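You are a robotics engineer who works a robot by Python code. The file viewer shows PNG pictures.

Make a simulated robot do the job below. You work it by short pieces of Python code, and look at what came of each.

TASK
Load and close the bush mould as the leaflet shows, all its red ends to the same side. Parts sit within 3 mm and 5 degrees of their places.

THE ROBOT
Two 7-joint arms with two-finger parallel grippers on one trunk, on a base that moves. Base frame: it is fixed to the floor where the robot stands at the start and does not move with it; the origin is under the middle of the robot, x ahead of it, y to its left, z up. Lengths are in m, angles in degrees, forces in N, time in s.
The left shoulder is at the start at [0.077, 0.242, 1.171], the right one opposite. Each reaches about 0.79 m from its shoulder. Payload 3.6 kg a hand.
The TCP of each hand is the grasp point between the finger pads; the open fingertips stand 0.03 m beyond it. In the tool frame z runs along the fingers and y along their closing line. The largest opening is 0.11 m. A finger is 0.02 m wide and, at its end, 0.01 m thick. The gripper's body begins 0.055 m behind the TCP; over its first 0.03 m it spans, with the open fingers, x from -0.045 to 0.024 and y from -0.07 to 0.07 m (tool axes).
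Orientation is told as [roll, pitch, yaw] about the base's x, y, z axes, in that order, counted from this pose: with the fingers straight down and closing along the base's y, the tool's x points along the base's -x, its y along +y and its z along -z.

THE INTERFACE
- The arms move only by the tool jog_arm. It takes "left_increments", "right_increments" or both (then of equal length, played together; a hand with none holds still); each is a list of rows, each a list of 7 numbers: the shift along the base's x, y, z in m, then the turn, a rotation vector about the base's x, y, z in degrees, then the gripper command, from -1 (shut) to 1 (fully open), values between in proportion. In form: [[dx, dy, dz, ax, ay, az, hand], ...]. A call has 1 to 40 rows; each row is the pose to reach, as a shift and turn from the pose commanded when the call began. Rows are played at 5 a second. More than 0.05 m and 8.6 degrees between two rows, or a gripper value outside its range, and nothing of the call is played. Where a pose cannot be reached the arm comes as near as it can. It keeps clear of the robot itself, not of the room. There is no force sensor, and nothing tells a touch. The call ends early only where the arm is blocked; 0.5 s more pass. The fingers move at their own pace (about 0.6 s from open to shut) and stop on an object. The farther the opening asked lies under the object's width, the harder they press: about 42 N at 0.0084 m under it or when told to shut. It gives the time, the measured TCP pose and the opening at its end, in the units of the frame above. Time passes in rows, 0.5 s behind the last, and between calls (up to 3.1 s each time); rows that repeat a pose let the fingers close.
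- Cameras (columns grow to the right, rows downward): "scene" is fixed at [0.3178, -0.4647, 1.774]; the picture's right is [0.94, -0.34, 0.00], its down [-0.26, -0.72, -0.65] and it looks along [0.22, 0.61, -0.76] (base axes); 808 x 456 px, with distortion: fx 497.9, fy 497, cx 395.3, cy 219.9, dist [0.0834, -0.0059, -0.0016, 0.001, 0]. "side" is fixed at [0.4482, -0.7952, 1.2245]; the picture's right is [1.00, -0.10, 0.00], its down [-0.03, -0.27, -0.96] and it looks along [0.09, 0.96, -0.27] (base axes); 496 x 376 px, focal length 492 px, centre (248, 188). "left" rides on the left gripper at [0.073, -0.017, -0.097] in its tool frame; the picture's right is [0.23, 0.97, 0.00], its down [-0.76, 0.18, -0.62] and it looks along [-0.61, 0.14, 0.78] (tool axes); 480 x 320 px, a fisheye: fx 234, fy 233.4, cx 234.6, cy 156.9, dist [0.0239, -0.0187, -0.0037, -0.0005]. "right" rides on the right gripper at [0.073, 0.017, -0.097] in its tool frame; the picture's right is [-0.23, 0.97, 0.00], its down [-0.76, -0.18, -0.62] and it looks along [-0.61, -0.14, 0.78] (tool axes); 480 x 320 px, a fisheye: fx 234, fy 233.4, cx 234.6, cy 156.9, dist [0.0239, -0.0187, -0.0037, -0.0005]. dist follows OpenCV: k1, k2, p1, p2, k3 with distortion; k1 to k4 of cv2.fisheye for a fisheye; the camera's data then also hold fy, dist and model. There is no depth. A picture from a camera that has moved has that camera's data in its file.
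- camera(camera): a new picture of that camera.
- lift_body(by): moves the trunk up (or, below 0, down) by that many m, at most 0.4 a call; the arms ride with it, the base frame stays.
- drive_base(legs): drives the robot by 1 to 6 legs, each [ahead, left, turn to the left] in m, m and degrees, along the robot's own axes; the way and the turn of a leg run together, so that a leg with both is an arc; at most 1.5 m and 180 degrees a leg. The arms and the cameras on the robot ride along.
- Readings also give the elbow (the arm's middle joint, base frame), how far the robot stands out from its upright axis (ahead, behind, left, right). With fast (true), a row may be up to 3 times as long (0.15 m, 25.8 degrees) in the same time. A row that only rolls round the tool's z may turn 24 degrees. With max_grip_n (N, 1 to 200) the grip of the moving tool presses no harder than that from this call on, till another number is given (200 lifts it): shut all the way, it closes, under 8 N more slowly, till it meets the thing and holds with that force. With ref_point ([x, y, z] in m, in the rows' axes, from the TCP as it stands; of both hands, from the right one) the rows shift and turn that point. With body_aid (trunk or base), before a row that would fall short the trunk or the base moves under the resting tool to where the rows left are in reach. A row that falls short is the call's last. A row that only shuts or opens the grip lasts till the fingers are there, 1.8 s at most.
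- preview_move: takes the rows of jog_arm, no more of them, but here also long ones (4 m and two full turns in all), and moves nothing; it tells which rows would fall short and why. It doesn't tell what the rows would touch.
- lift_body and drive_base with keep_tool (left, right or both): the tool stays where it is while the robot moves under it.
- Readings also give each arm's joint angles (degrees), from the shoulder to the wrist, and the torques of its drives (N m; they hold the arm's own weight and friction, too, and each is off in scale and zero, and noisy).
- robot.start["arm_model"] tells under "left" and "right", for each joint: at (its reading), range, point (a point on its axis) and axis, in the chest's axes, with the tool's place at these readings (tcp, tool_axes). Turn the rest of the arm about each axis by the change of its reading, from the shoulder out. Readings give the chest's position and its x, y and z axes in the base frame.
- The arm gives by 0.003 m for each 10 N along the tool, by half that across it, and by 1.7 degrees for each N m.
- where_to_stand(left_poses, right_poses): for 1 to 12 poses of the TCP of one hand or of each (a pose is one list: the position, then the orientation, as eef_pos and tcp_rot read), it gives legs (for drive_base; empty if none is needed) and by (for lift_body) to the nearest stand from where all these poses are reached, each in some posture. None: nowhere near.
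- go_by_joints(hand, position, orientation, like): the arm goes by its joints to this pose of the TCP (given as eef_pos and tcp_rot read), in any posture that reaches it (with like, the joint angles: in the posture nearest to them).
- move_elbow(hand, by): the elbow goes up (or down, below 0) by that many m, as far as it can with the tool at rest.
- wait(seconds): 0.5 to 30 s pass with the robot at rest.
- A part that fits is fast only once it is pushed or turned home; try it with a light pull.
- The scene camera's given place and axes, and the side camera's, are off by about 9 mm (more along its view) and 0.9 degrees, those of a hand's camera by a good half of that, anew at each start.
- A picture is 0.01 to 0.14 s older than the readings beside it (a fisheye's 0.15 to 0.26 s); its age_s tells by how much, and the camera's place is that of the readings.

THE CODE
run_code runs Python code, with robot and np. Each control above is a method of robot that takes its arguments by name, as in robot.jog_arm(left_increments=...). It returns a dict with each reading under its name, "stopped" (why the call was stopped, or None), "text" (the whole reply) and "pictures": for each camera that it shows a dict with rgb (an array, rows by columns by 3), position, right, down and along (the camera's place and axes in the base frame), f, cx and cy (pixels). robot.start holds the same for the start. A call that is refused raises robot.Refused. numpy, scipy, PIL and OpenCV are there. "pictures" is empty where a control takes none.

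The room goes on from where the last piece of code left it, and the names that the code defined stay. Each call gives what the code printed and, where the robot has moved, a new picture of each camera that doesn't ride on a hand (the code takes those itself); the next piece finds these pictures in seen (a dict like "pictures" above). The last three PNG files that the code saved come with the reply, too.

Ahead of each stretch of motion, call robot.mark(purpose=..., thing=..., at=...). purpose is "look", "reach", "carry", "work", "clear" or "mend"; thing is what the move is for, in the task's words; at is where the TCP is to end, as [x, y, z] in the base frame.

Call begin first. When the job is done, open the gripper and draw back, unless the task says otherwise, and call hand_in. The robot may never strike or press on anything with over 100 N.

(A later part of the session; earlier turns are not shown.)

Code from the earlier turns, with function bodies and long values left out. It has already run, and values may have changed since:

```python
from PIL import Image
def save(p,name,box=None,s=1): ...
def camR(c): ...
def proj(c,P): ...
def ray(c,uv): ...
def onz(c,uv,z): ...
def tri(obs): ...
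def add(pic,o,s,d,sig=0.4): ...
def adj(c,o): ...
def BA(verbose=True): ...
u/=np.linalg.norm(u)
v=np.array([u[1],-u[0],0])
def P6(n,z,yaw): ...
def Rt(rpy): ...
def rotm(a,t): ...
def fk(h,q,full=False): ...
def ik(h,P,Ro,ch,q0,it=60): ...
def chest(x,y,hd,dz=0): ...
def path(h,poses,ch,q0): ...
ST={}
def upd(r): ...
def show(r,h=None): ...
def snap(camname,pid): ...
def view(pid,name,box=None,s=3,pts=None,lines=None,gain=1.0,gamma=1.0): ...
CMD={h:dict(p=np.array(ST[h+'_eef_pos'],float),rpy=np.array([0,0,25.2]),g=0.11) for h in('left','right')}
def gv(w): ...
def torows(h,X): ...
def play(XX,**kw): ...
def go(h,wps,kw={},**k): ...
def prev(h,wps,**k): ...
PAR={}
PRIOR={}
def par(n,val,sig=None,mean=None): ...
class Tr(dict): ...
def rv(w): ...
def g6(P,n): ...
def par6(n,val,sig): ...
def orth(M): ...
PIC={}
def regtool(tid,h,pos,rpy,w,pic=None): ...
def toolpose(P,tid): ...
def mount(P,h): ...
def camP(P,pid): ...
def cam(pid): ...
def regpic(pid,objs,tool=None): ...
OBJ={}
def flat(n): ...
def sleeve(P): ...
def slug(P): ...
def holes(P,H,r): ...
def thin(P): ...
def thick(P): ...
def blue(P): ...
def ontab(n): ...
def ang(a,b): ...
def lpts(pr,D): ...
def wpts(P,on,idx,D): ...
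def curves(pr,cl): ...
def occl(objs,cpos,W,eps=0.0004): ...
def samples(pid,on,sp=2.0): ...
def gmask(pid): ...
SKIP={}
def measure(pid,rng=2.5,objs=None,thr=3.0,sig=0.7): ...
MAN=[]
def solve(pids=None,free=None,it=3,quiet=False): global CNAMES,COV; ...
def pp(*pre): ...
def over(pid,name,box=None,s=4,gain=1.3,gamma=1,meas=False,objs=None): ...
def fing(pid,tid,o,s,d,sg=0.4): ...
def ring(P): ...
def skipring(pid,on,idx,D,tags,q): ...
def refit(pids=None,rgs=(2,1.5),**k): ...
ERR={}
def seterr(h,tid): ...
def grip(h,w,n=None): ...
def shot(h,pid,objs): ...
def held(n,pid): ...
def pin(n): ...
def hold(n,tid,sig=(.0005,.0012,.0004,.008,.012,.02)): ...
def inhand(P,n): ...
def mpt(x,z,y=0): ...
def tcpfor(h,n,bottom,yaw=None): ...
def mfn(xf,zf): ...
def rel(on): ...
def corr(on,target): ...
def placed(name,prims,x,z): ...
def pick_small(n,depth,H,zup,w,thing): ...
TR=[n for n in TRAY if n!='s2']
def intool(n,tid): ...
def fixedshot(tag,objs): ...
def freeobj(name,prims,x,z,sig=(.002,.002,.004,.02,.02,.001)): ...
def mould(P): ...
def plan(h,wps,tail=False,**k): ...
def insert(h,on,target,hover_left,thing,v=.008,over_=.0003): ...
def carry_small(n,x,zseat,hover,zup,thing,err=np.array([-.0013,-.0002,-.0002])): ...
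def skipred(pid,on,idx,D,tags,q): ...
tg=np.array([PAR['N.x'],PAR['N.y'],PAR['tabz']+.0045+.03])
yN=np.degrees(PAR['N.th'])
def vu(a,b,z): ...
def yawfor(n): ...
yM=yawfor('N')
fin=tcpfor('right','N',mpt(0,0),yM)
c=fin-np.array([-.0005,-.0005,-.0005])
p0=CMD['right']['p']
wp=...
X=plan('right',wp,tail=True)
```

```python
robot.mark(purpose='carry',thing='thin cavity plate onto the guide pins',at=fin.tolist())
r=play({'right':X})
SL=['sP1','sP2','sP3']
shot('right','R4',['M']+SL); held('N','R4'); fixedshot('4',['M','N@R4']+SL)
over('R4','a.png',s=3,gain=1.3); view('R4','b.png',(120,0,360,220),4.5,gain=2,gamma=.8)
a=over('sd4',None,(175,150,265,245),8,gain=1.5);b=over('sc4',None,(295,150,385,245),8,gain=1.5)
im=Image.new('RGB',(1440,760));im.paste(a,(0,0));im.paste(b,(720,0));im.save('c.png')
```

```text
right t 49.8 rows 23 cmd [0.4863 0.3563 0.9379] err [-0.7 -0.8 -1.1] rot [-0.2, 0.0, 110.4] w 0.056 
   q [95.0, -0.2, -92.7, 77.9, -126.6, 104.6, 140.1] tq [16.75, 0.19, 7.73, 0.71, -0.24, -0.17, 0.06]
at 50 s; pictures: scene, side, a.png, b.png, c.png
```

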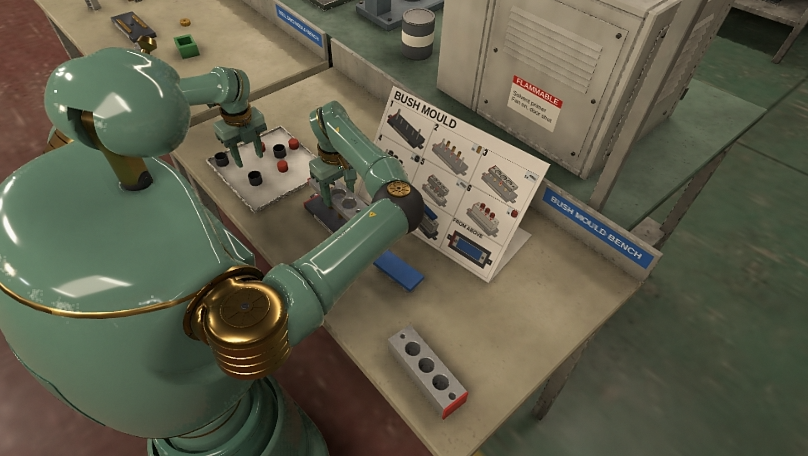

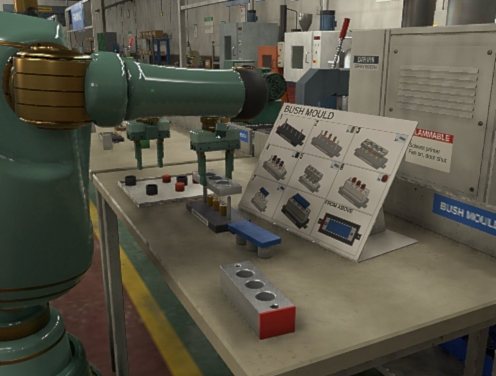

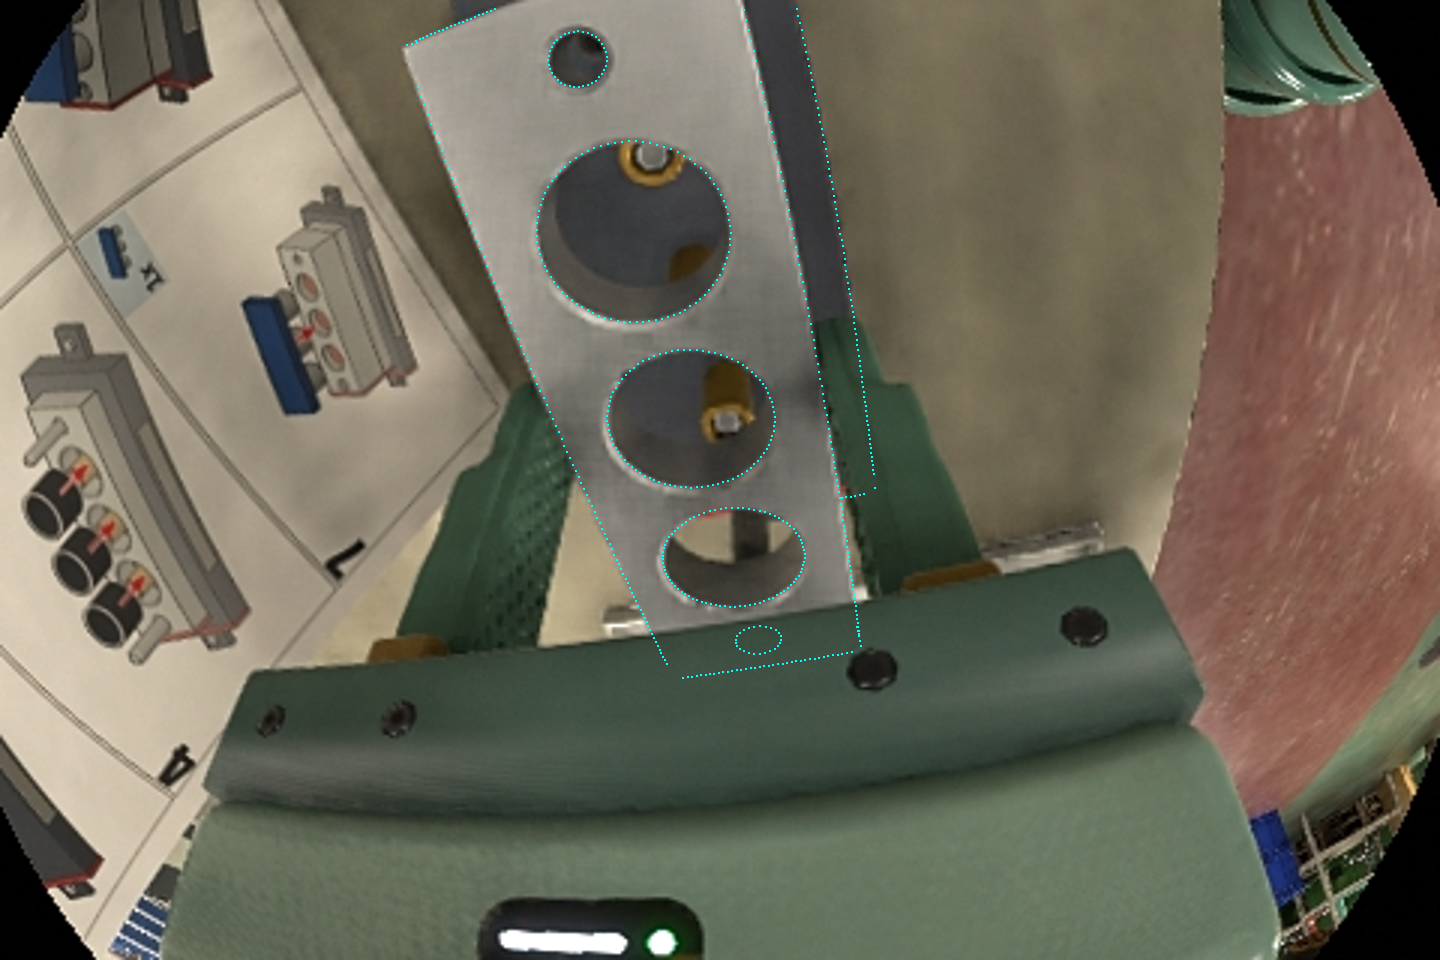

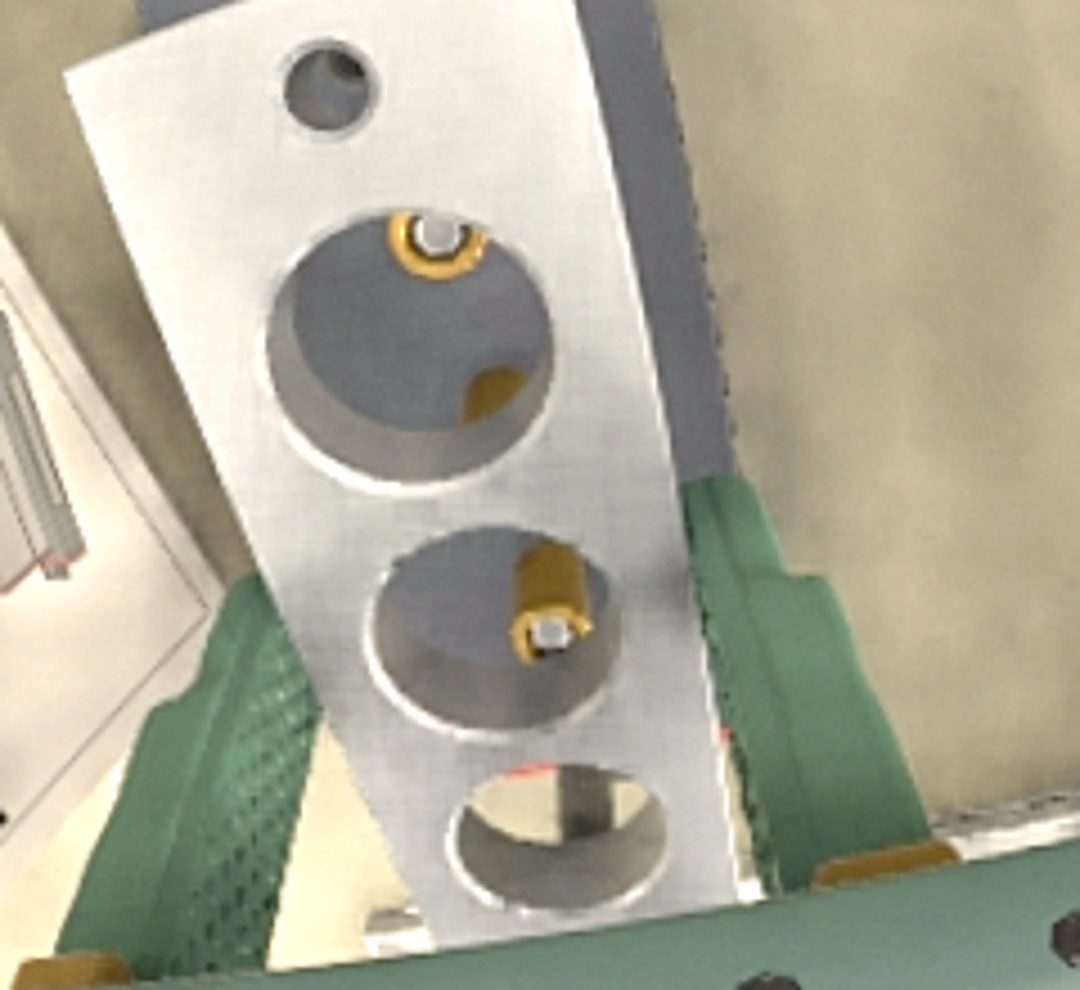

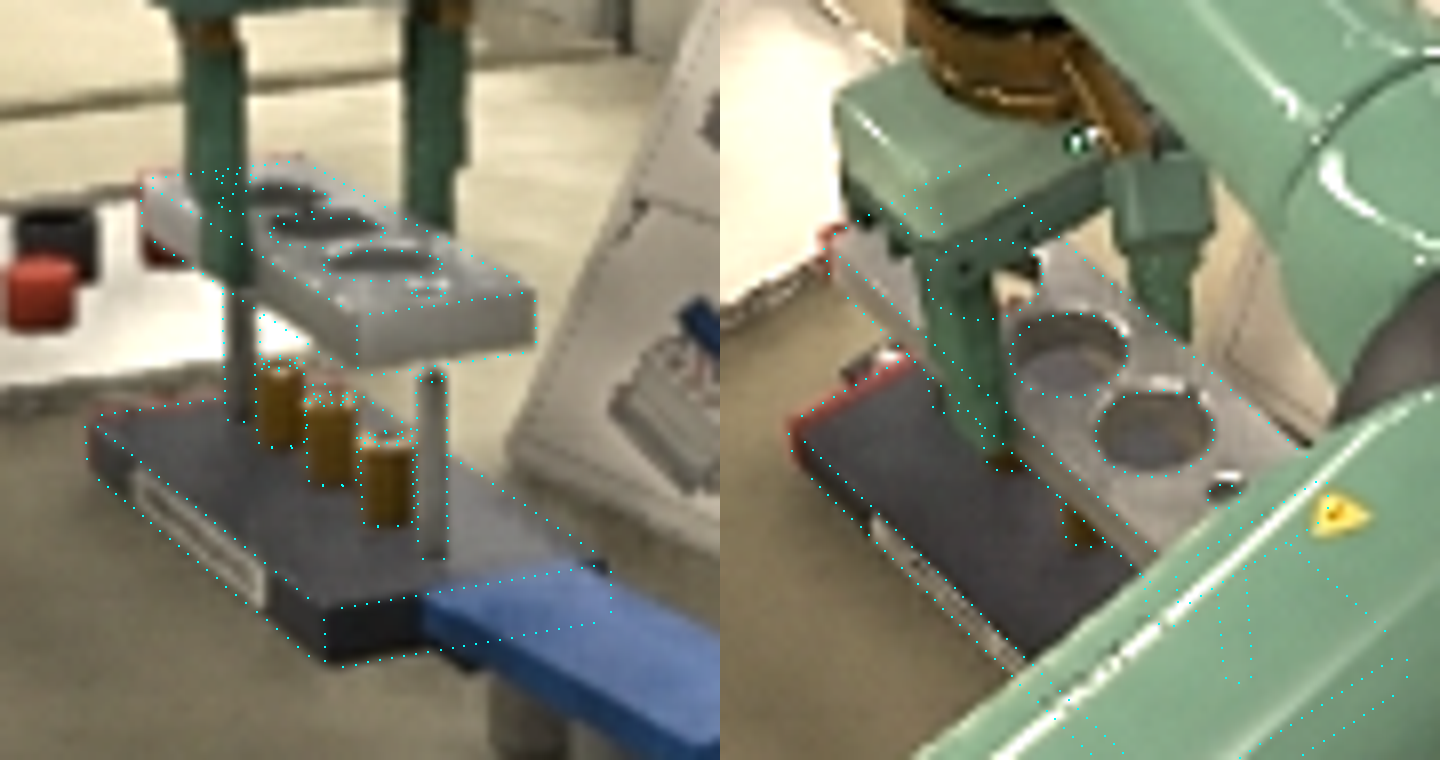

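```python
_occl=occl
def occl(objs,cpos,W,eps=.0004):
    hit=np.zeros(len(W),bool)
    for on in objs:
        h=_occl([on],cpos,W,eps)
        if on[0]=='N':
            Ro,t=OBJ[on][0](PAR);o=(cpos-t)@Ro;w=(W-t)@Ro;d=w-o
            for pr in OBJ[on][1](PAR)[1:4]:
                thru=np.ones(len(W),bool)
                for z in(0,PAR['NH']):
                    s=np.minimum((z-o[2])/d[:,2],1);q=o+d*s[:,None];thru&=np.hypot(q[:,0]-pr[1],q[:,1]-pr[2])<pr[4]-.0012
                h&=~thru
        hit|=h
    return hit
MAN.append(('R4',mfn(lambda P:-P['pitch'],lambda P:P['pH']+.0004),np.array([120+438/4.5,232/4.5]),.3))
MAN.append(('R4',mfn(lambda P:P['pitch'],lambda P:P['pH']+.0004),np.array([120+550/4.5,632/4.5]),.3))
PIC['sd4']['objs'].append('U')
rel('N@R4'); refit(['R4','sd4','sc4'],(2,1.5,1.5)); rel('N@R4'); seterr('right','tR4'); pin('N'); pp('right','M','tR4','tR3')
over('R4','b.png',(120,0,360,220),4.5,gain=1.5,gamma=.8,meas=True);
```

```text
N@R4 in mould frame [ 0.1   0.44 60.53] tilt [0.01 0.36] yaw -0.01
cost 883 n 10127
cost 879 n 10136
N@R4 in mould frame [ 2.    0.14 61.5 ] tilt [0.02 0.61] yaw 0.08
true [485.2 356.5 937. ] rpy [ -0.19   0.04 110.43] true-cmd [-1.1  0.3 -0.9]
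N in tool [-1.76 -0.08 35.82] z axis (deg x,y) [0.02 0.42] x axis yaw 179.73
right.x=4.7±0.2 right.y=-2.5±0.3 right.z=-7.7±0.5 right.a=-0.17° right.b=-0.46° right.c=0.02° right.du=0.23 right.dv=0.14
M.x=485.6±0.2 M.y=356.4±0.2 M.th=110.61°
tR4.x=-0.1±0.2 tR4.y=0.8±0.3 tR4.z=0.4±0.3 tR4.a=0.03° tR4.b=0.01° tR4.c=0.02°
tR3.x=-0.2±0.4 tR3.y=-0.1±0.4 tR3.z=0.3±0.3 tR3.a=0.01° tR3.b=0.00° tR3.c=-0.00°
at 50 s; pictures: b.png
```

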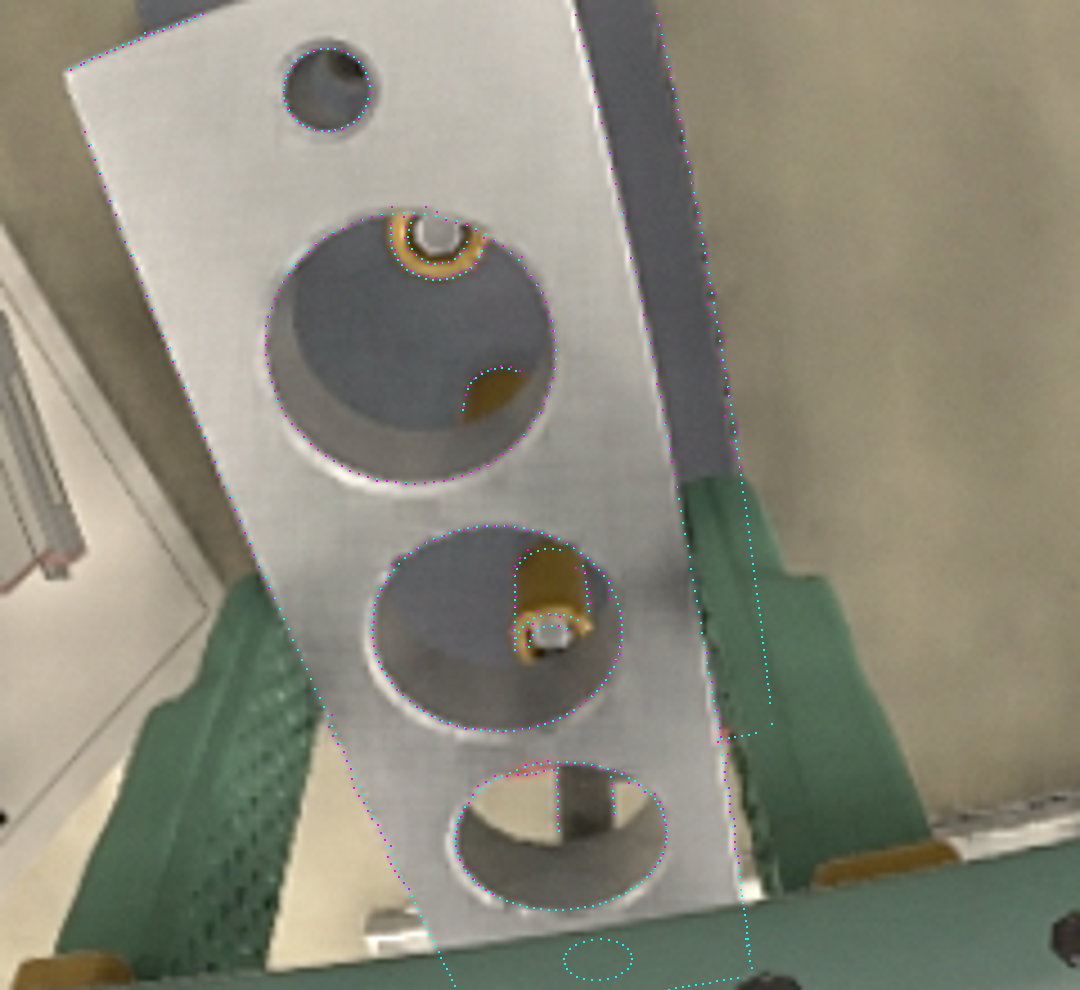

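```python
d=corr('N@R4',[0,0,0]); cfin=CMD['right']['p']+d; print(d)
robot.mark(purpose='carry',thing='thin cavity plate onto the guide pins',at=(cfin+ERR['right']).tolist())
r=go('right',[dict(p=cfin+[0,0,.059],v=.003,b=.001),dict(p=cfin+[0,0,.045],v=.005)],ramp=1.5,tail=True)
shot('right','R5',['M']+SL); held('N','R5'); refit(['R5'],(3,2,1.5)); rel('N@R5'); seterr('right','tR5'); pin('N')
over('R5','b.png',(120,0,360,220),4.5,gain=1.5,gamma=.8);
```

```text
[ 0.00083485 -0.00181955 -0.06150206]
right t 51.6 rows 8 cmd [0.4872 0.3544 0.9214] err [-0.9 -0.6 -0.8] rot [-0.4, -0.1, 110.4] w 0.056 
   q [93.2, 0.3, -93.3, 78.3, -127.7, 103.0, 141.0] tq [16.01, -0.63, 7.19, 1.9, 0.36, 0.67, 0.15]
cost 925 n 10652
N@R5 in mould frame [-0.4   0.09 45.33] tilt [-0.13  0.92] yaw 0.06
true [486.1 354.  920.6] rpy [ -0.38  -0.11 110.41] true-cmd [-1.  -0.4 -0.8]
N in tool [-1.85 -0.08 35.85] z axis (deg x,y) [0.02 0.54] x axis yaw 179.72
at 52 s; pictures: scene, side, b.png
```

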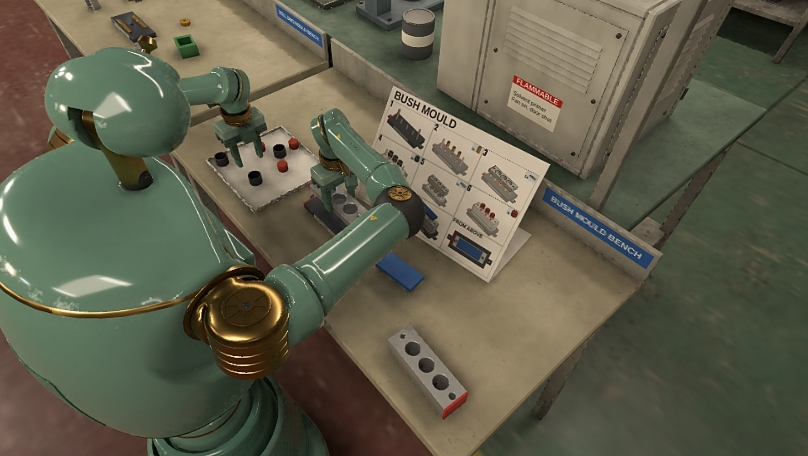

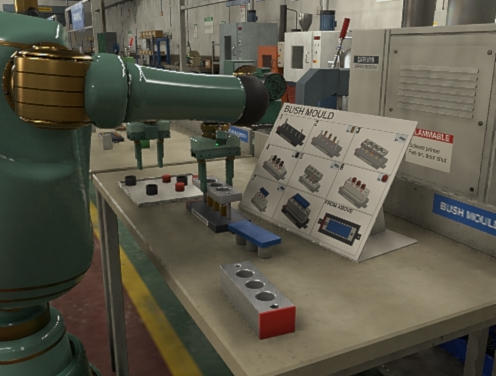

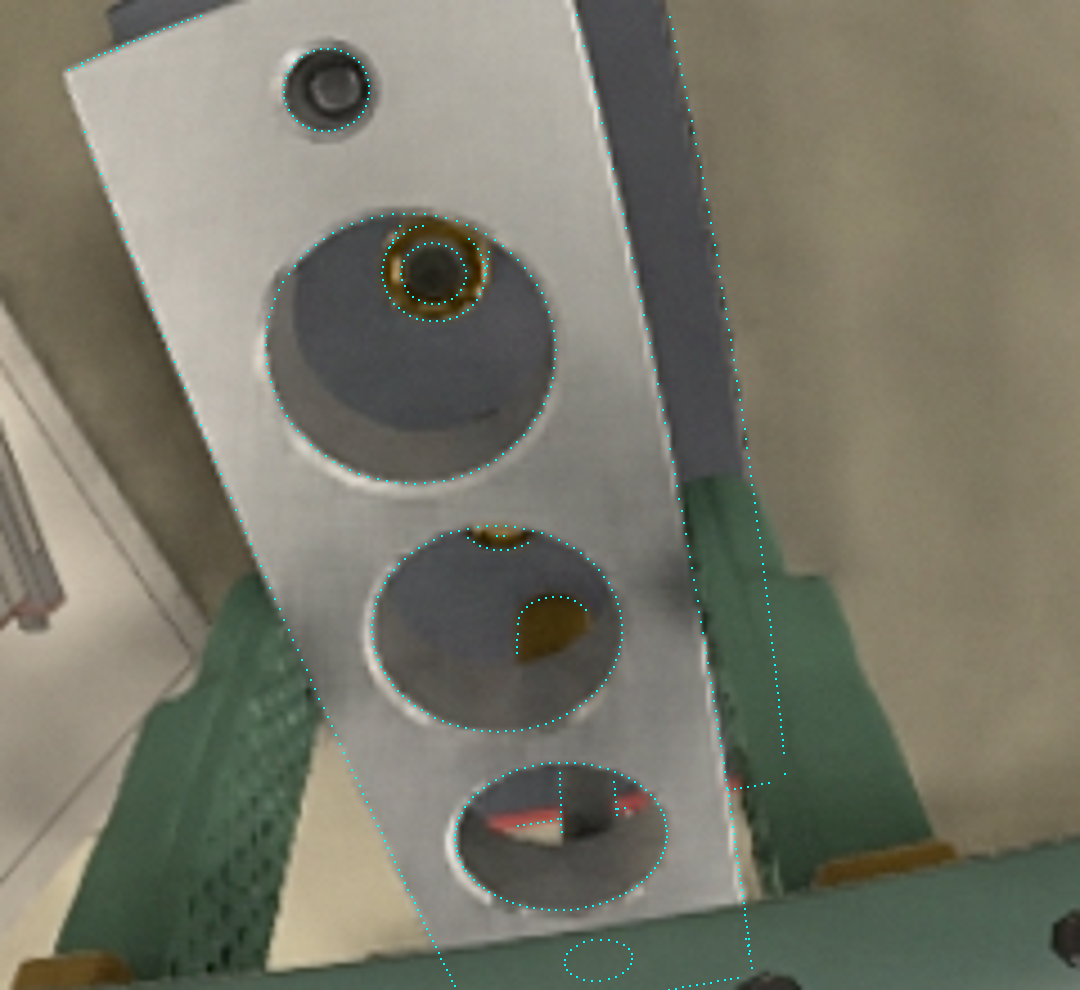

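```python
def force(h,tq0,P=None,full=False):
    ch=(np.array(ST['chest position']),np.array(ST['chest axes']).T)
    p,r_,ax,pt=fk(h,ST[h+'_joint angles'],True); ax=ax@ch[1].T;pt=pt@ch[1].T+ch[0]; P=np.array(ST[h+'_eef_pos'])-[0,0,.035] if P is None else P
    J=np.cross(ax,P-pt); sg=np.array([.6,.6,.45,.5,.1,.1,.06]); dt=np.array(ST[h+'_joint torques'])-tq0
    F=np.linalg.lstsq(J/sg[:,None],-dt/sg,rcond=None)[0]; Ro=OBJ['M'][0](PAR)[0]
    print('force on hand, mould frame',(Ro.T@F).round(1),'res',(dt+J@F).round(2)); return Ro.T@F
force('right',np.array([16.75,0.19,7.73,0.71,-0.24,-0.17,0.06]));
```

```text
force on hand, mould frame [ 2.5 -3.3 -0.7] res [ 0.   -0.7  -0.07  0.42 -0.07  0.04  0.09]
at 52 s; pictures: none, as the robot has not moved
```

```python
d=corr('N@R5',[.0002,-.0004,0]); cfin=CMD['right']['p']+d-[0,0,.0005]; print(d)
robot.mark(purpose='carry',thing='thin cavity plate onto the guide pins',at=(cfin+ERR['right']).tolist())
r=go('right',[dict(p=cfin+[0,0,.038],v=.008,b=.002),dict(p=cfin,v=.008)],ramp=1.5,tail=True)
force('right',np.array([16.75,0.19,7.73,0.71,-0.24,-0.17,0.06]))
shot('right','R6',['M']+SL); held('N','R6'); refit(['R6'],(3,2,1.5)); rel('N@R6'); seterr('right','tR6'); pin('N')
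over('R6','b.png',(120,0,360,220),4.5,gain=1.5,gamma=.8)
fixedshot('5',['M','N@R6','U']+SL); view('sd5','c.png',(175,160,265,245),9,gain=1.5);
```

```text
[ 0.00025029  0.0007306  -0.04533064]
right t 53.7 rows 10 cmd [0.4874 0.3552 0.8755] err [-0.4 -0.7  0.7] rot [-0.1, 0.2, 110.4] w 0.056 
   q [88.3, -0.7, -95.4, 75.0, -129.7, 98.8, 141.4] tq [16.68, -0.73, 7.34, 0.95, -0.19, -0.02, 0.06]
force on hand, mould frame [ 0.3 -0.5  0.2] res [ 0.18 -0.87 -0.25  0.12 -0.06  0.04  0.  ]
cost 994 n 11373
N@R6 in mould frame [-0.27 -0.36 -0.3 ] tilt [0.07 0.62] yaw 0.09
true [486.7 354.3 875.1] rpy [ -0.11   0.12 110.46] true-cmd [-0.7 -0.9 -0.5]
N in tool [-2.01 -0.14 35.99] z axis (deg x,y) [0.05 0.51] x axis yaw 179.73
at 54 s; pictures: scene, side, b.png, c.png
```

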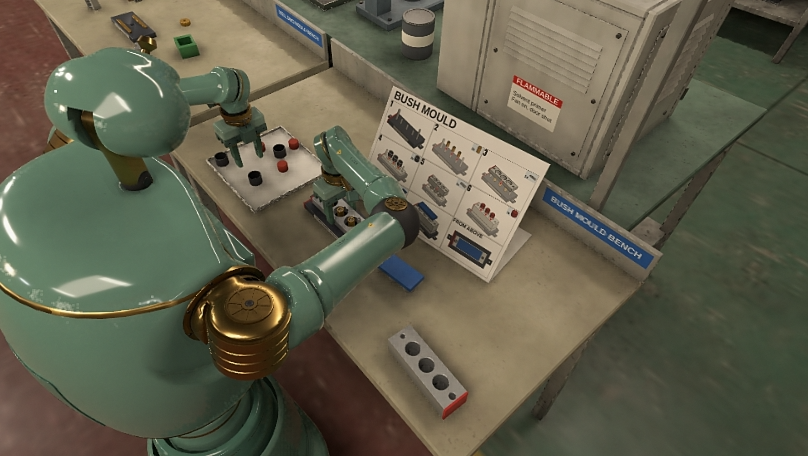

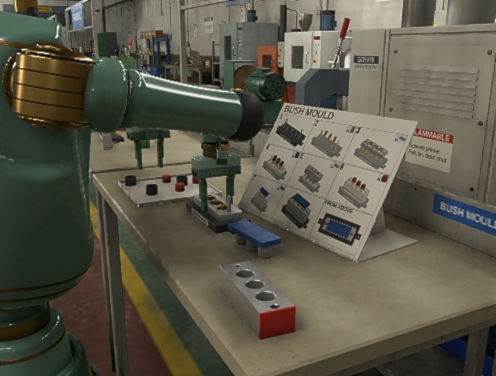

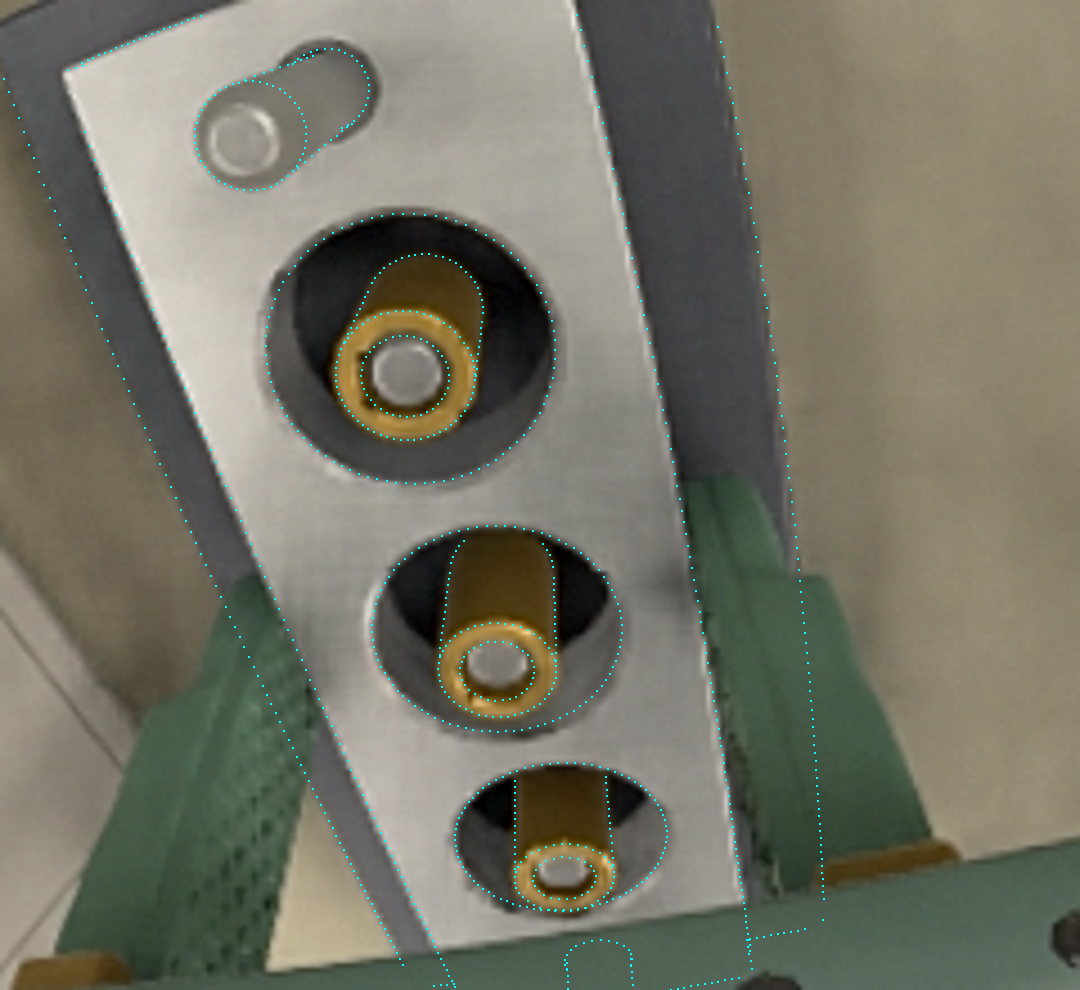

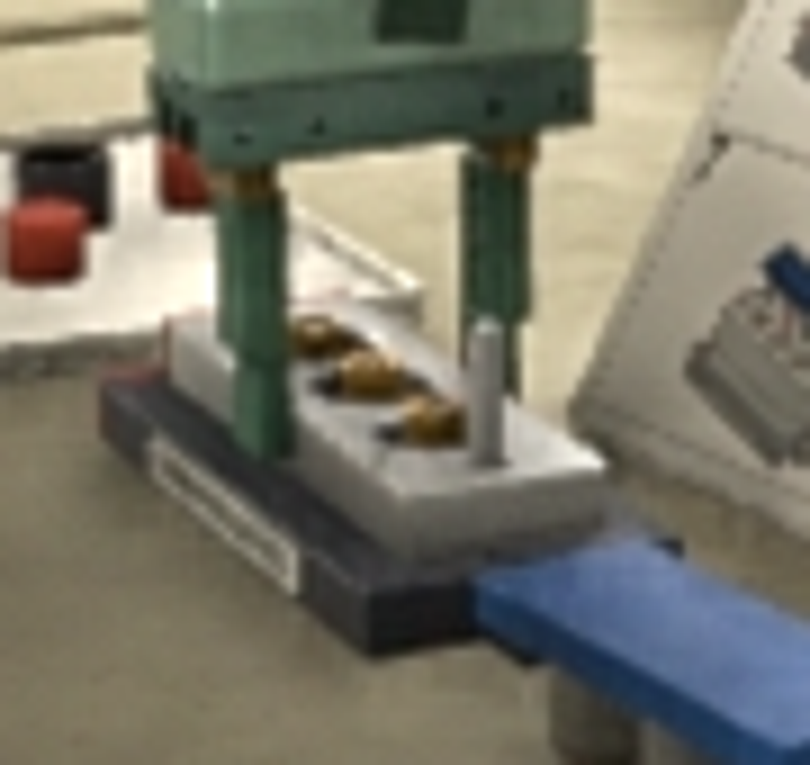

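```python
robot.mark(purpose='clear',thing='thin cavity plate',at=(CMD['right']['p']+ERR['right']).tolist())
r=grip('right',.08)
freeobj('NP',thin,lambda P:0,lambda P:0,(.0005,.0005,.0004,.003,.003,.006))
shot('right','R7',['M','NP']+SL); refit(['R7'],(2,1.5)); pp('oNP','tR7'); over('R7','b.png',(120,0,360,220),3.5,gain=1.5,gamma=.8)
p0=CMD['right']['p']; yT=np.degrees(PAR['T.th'])+180
wpR=[dict(p=[p0[0],p0[1],.955],v=.03,b=.025),dict(p=[PAR['T.x'],PAR['T.y'],.965],yaw=yT,b=.025),dict(p=[PAR['T.x'],PAR['T.y'],.925],v=.02)]
prev('right',wpR)
XR=plan('right',wpR)
tg=np.array([PAR['k1.x'],PAR['k1.y'],PAR['trayz']+.0188+.03]); c=tg-np.array([-.002,.0004,-.0004])
XL=plan('left',[dict(p=c+[0,0,.02],g=.046,v=.015,b=.01),dict(p=c,v=.008)])
XL=np.vstack([np.repeat(np.r_[CMD['left']['p'],CMD['left']['rpy'],CMD['left']['g']][None],len(XR)-len(XL),0),XL])
robot.mark(purpose='reach',thing='first black ring',at=tg.tolist())
r=play({'left':XL,'right':XR})
r=grip('left',0,20)
TR.remove('k1')
shot('left','L18',TR); hold('k1','tL18'); held('k1','L18'); shot('right','R8',['T']); refit(['L18','R8'],(3,2,1.5)); pin('k1'); seterr('left','tL18')
over('L18','a.png',(100,0,400,210),4,gain=1.5);over('R8','c.png',(100,0,400,220),4,gain=1.2);
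```

```text
right t 54.3 rows 1 cmd [0.4874 0.3552 0.8755] err [-1.1 -1.7 -0.1] rot [0.0, 0.2, 110.5] w 0.0798 
   q [88.3, -0.8, -95.4, 75.1, -129.7, 98.8, 141.5] tq [15.03, -0.62, 6.69, 0.61, -0.16, -0.13, 0.14]
cost 1061 n 12141
oNP.x=-0.3±0.1 oNP.y=-0.3±0.1 oNP.z=-0.1±0.3 oNP.a=-0.11° oNP.b=-0.01° oNP.c=0.11°
tR7.x=-0.4±0.2 tR7.y=0.1±0.2 tR7.z=-0.4±0.2 tR7.a=-0.01° tR7.b=0.04° tR7.c=-0.02°
18 every row is in reach
left t 58.2 rows 18 cmd [0.3118 0.5661 0.8727] err [ 0.2 -1.4  0.4] rot [-0.1, 0.3, -69.5] w 0.0471 
   q [38.5, 60.5, -38.0, 118.4, 106.5, -121.0, -9.8] tq [9.92, 6.86, 5.89, 2.47, -0.07, -0.01, 0.0]
right t 58.2 rows 18 cmd [ 0.5294 -0.0873  0.925 ] err [-2.4 -0.8  0.4] rot [0.1, -0.3, 106.6] w 0.0798 
   q [94.7, 87.8, -98.4, 136.1, -128.9, 97.4, 118.0] tq [6.13, 0.65, 5.52, 0.45, -0.28, -0.13, 0.17]
left t 60.1 rows 1 cmd [0.3118 0.5661 0.8727] err [-1.7 -1.8 -1.8] rot [-0.2, 0.3, -69.5] w 0.0331 
   q [38.5, 60.6, -38.1, 118.3, 106.5, -120.9, -9.9] tq [9.89, 7.38, 5.95, 3.06, -0.12, 0.03, 0.06]
cost 1114 n 12906
k1 in tool [ 1.86  0.14 47.6 ] z axis (deg x,y) [ 1.03 -0.2 ] x axis yaw 110.42
true [310.6 564.9 871.4] rpy [ -0.1    0.3  -69.55] true-cmd [-1.2 -1.2 -1.3]
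at 60 s; pictures: scene, side, b.png, a.png, c.png
```

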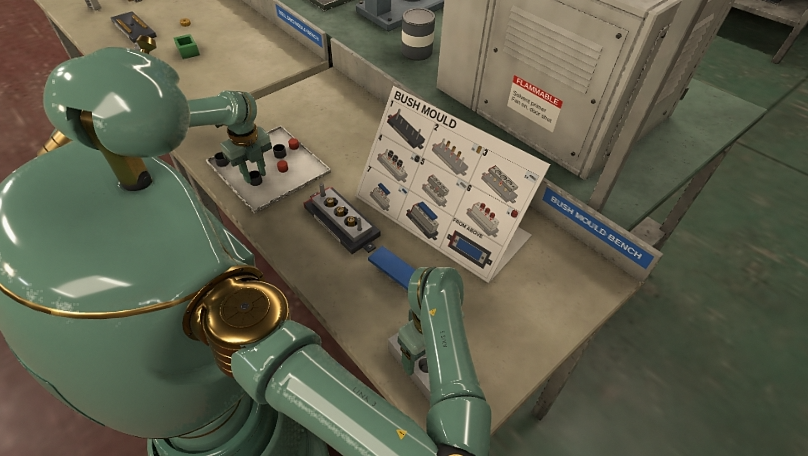

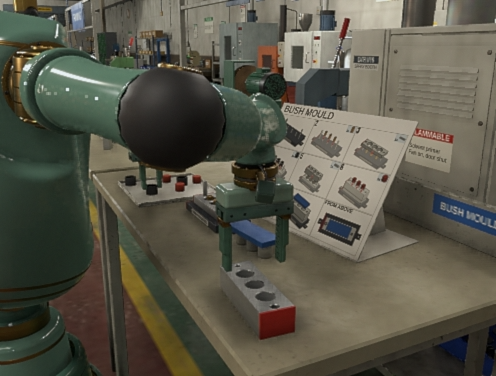

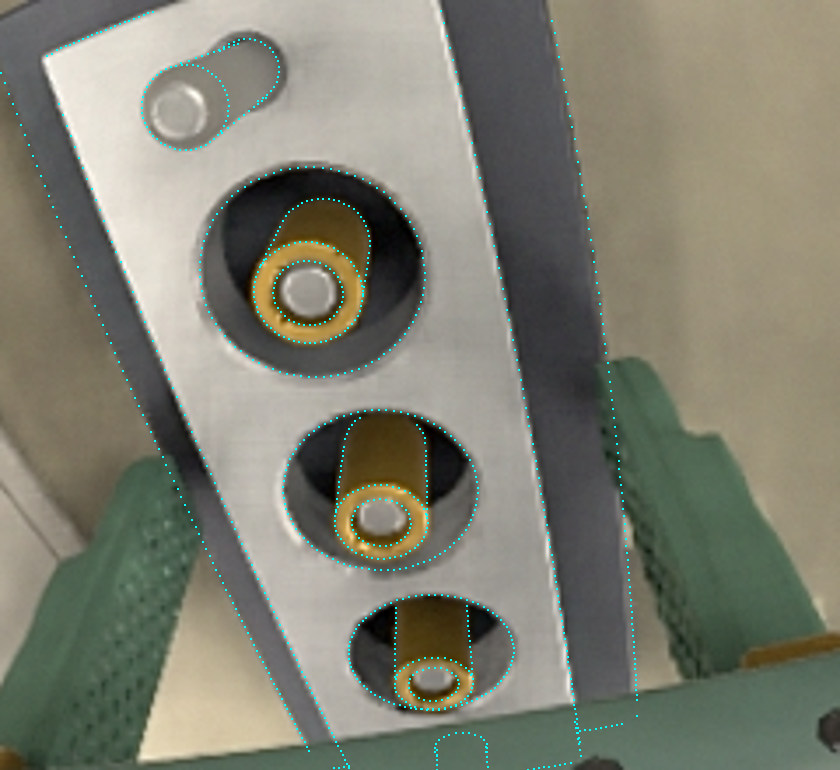

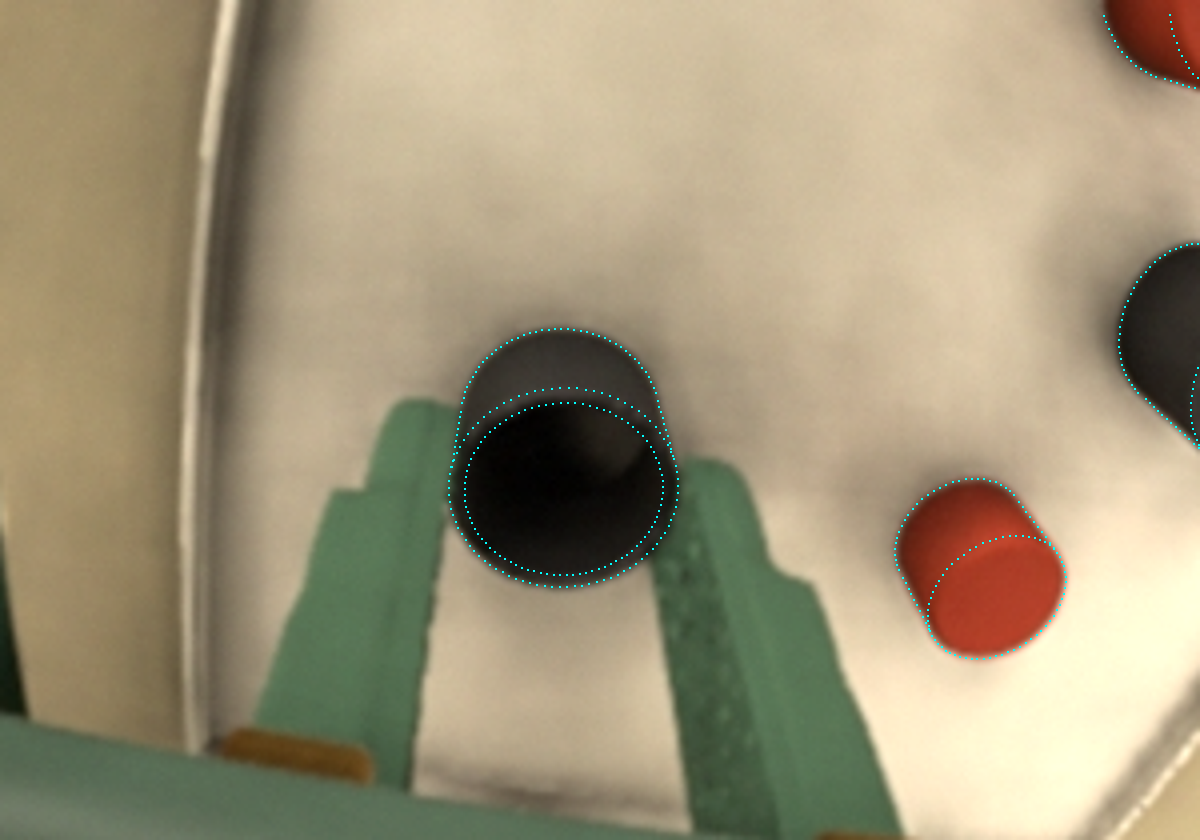

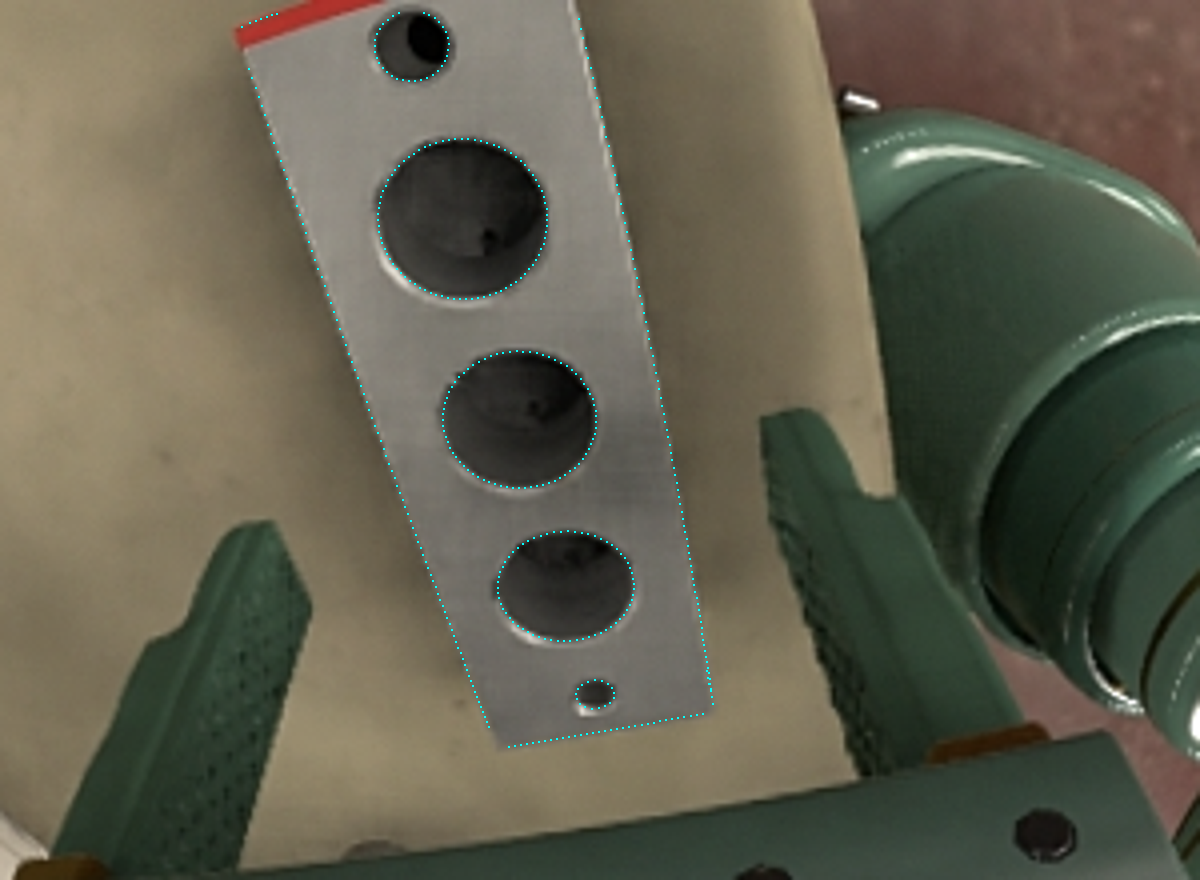

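```python
MOULD=['M','NP']+SL
r=carry_small('k1',-PAR['pitch']+PAR['oNP.x'],0,.025,.962,'first black ring into its bore',err=np.array([-.0012,-.0005,-.0004]))
shot('left','L19',MOULD); held('k1','L19')
over('L19','a.png',(140,0,360,210),5,gain=1.3)
refit(['L19'],(3,2,1.5)); rel('k1@L19'); rel('NP'); seterr('left','tL19'); pin('k1'); pp('tL19')
over('L19','b.png',(140,0,360,210),5,gain=1.3,meas=True);
```

```text
left t 63.6 rows 17 cmd [0.5024 0.3156 0.9124] err [-1.9 -1.2 -1.8] rot [-0.2, 0.4, -69.5] w 0.0331 
   q [70.1, 10.8, -65.6, 92.0, 112.6, -137.1, 27.7] tq [16.21, -1.45, 5.77, 3.27, -0.1, 0.02, 0.05]
cost 1172 n 13423
k1@L19 in mould frame [-42.25   0.33  24.77] tilt [1.2  0.06] yaw -110.58
NP in mould frame [-0.3  -0.23 -0.08] tilt [-0.01  0.11] yaw 0.08
true [501.1 314.6 911.5] rpy [ -0.16   0.29 -69.52] true-cmd [-1.3 -1.  -0.9]
k1 in tool [ 1.89  0.13 47.39] z axis (deg x,y) [ 1.49 -0.23] x axis yaw 110.41
tL19.x=1.0±0.2 tL19.y=-0.2±0.2 tL19.z=0.1±0.2 tL19.a=-0.02° tL19.b=-0.00° tL19.c=0.01°
at 64 s; pictures: scene, side, a.png, b.png
```

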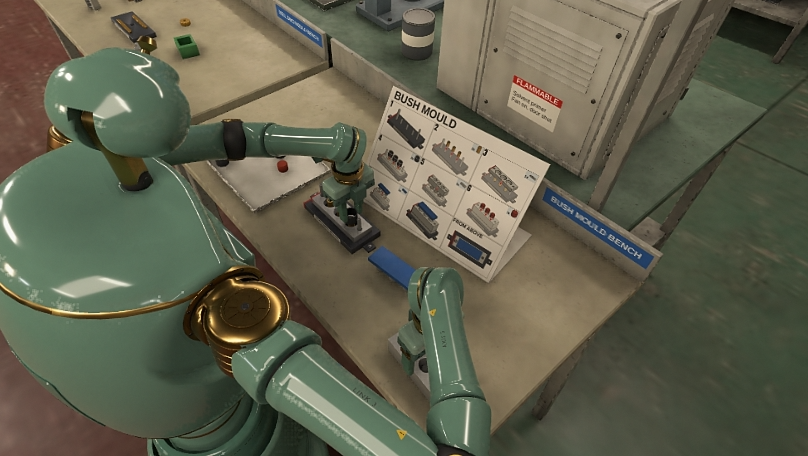

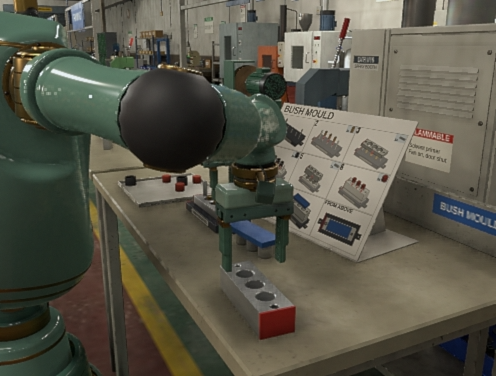

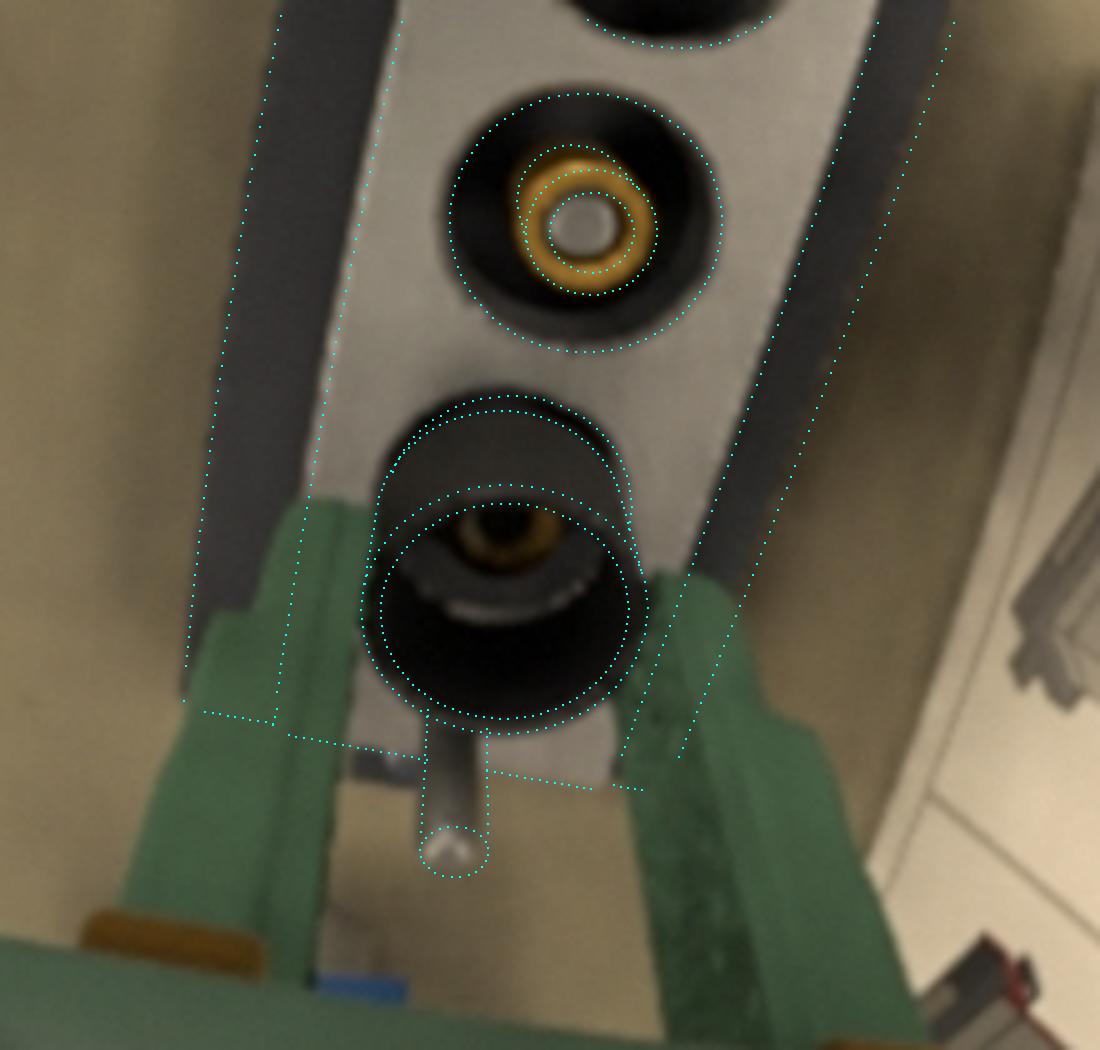

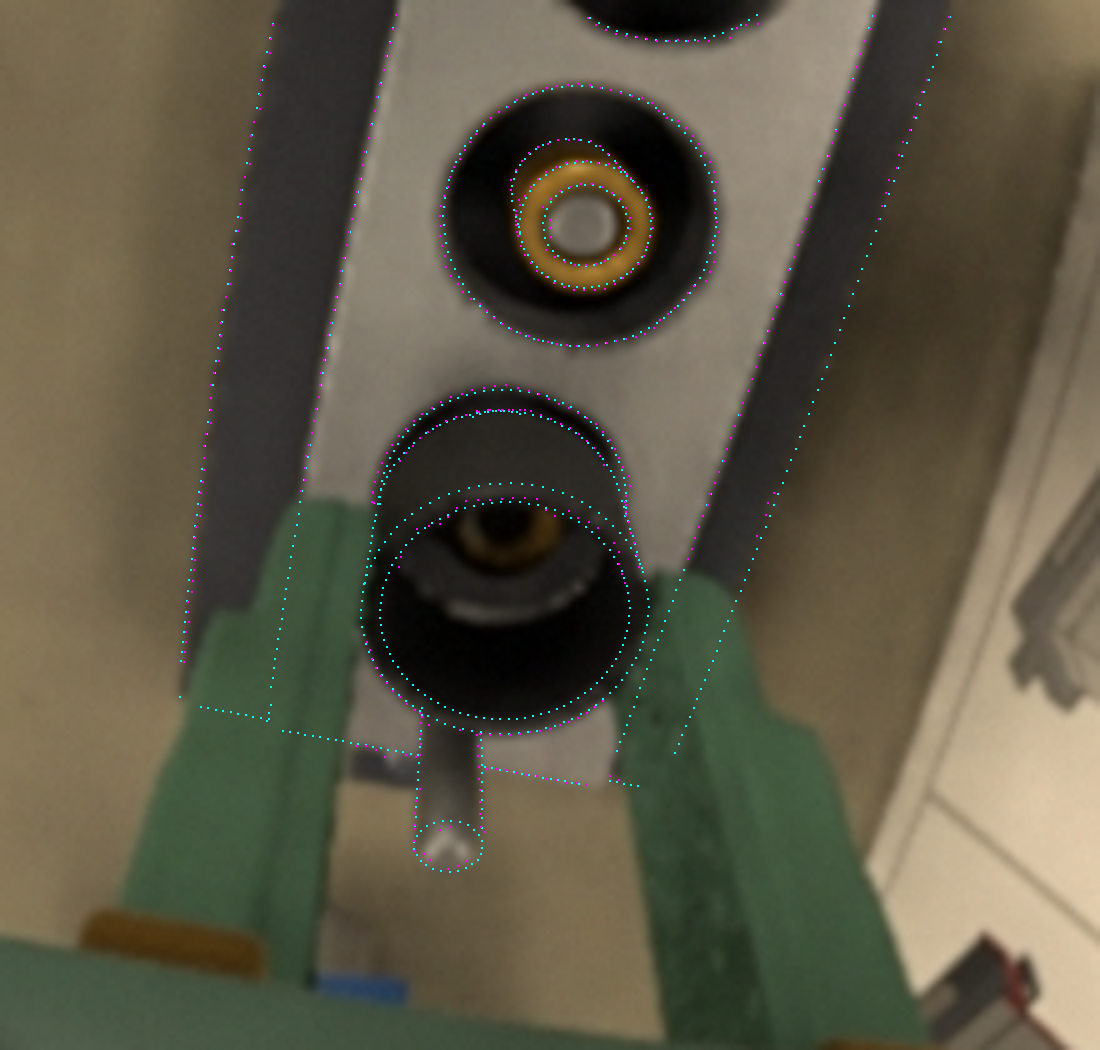

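```python
def bore(k,z):
    Ro,t=OBJ['M'][0](PAR);Rb,tb=OBJ['NP'][0](PAR); p=Ro.T@(tb+Rb@np.array([k*PAR['pitch'],0,0])-t); return [p[0],p[1],z]
tq0=np.array(ST['left_joint torques'])
r=insert('left','k1@L19',bore(-1,.0012),.003,'first black ring into its bore',v=.007,over_=0)
force('left',tq0)
shot('left','L20',MOULD); held('k1','L20'); over('L20','b.png',(140,0,360,210),4,gain=1.3); del PIC['L20']
```

```text
left t 65.1 rows 6 cmd [0.5029 0.316  0.8888] err [-0.7 -1.  -0.5] rot [-0.2, 0.3, -69.5] w 0.0331 
   q [66.9, 10.3, -64.9, 90.6, 107.6, -135.2, 24.2] tq [16.36, -2.39, 6.0, 3.03, -0.07, -0.14, 0.03]
force on hand, mould frame [-0.6 -0.4 -1.1] res [-0.17 -1.07  0.05 -0.35  0.01 -0.08 -0.02]
at 65 s; pictures: scene, side, b.png
```

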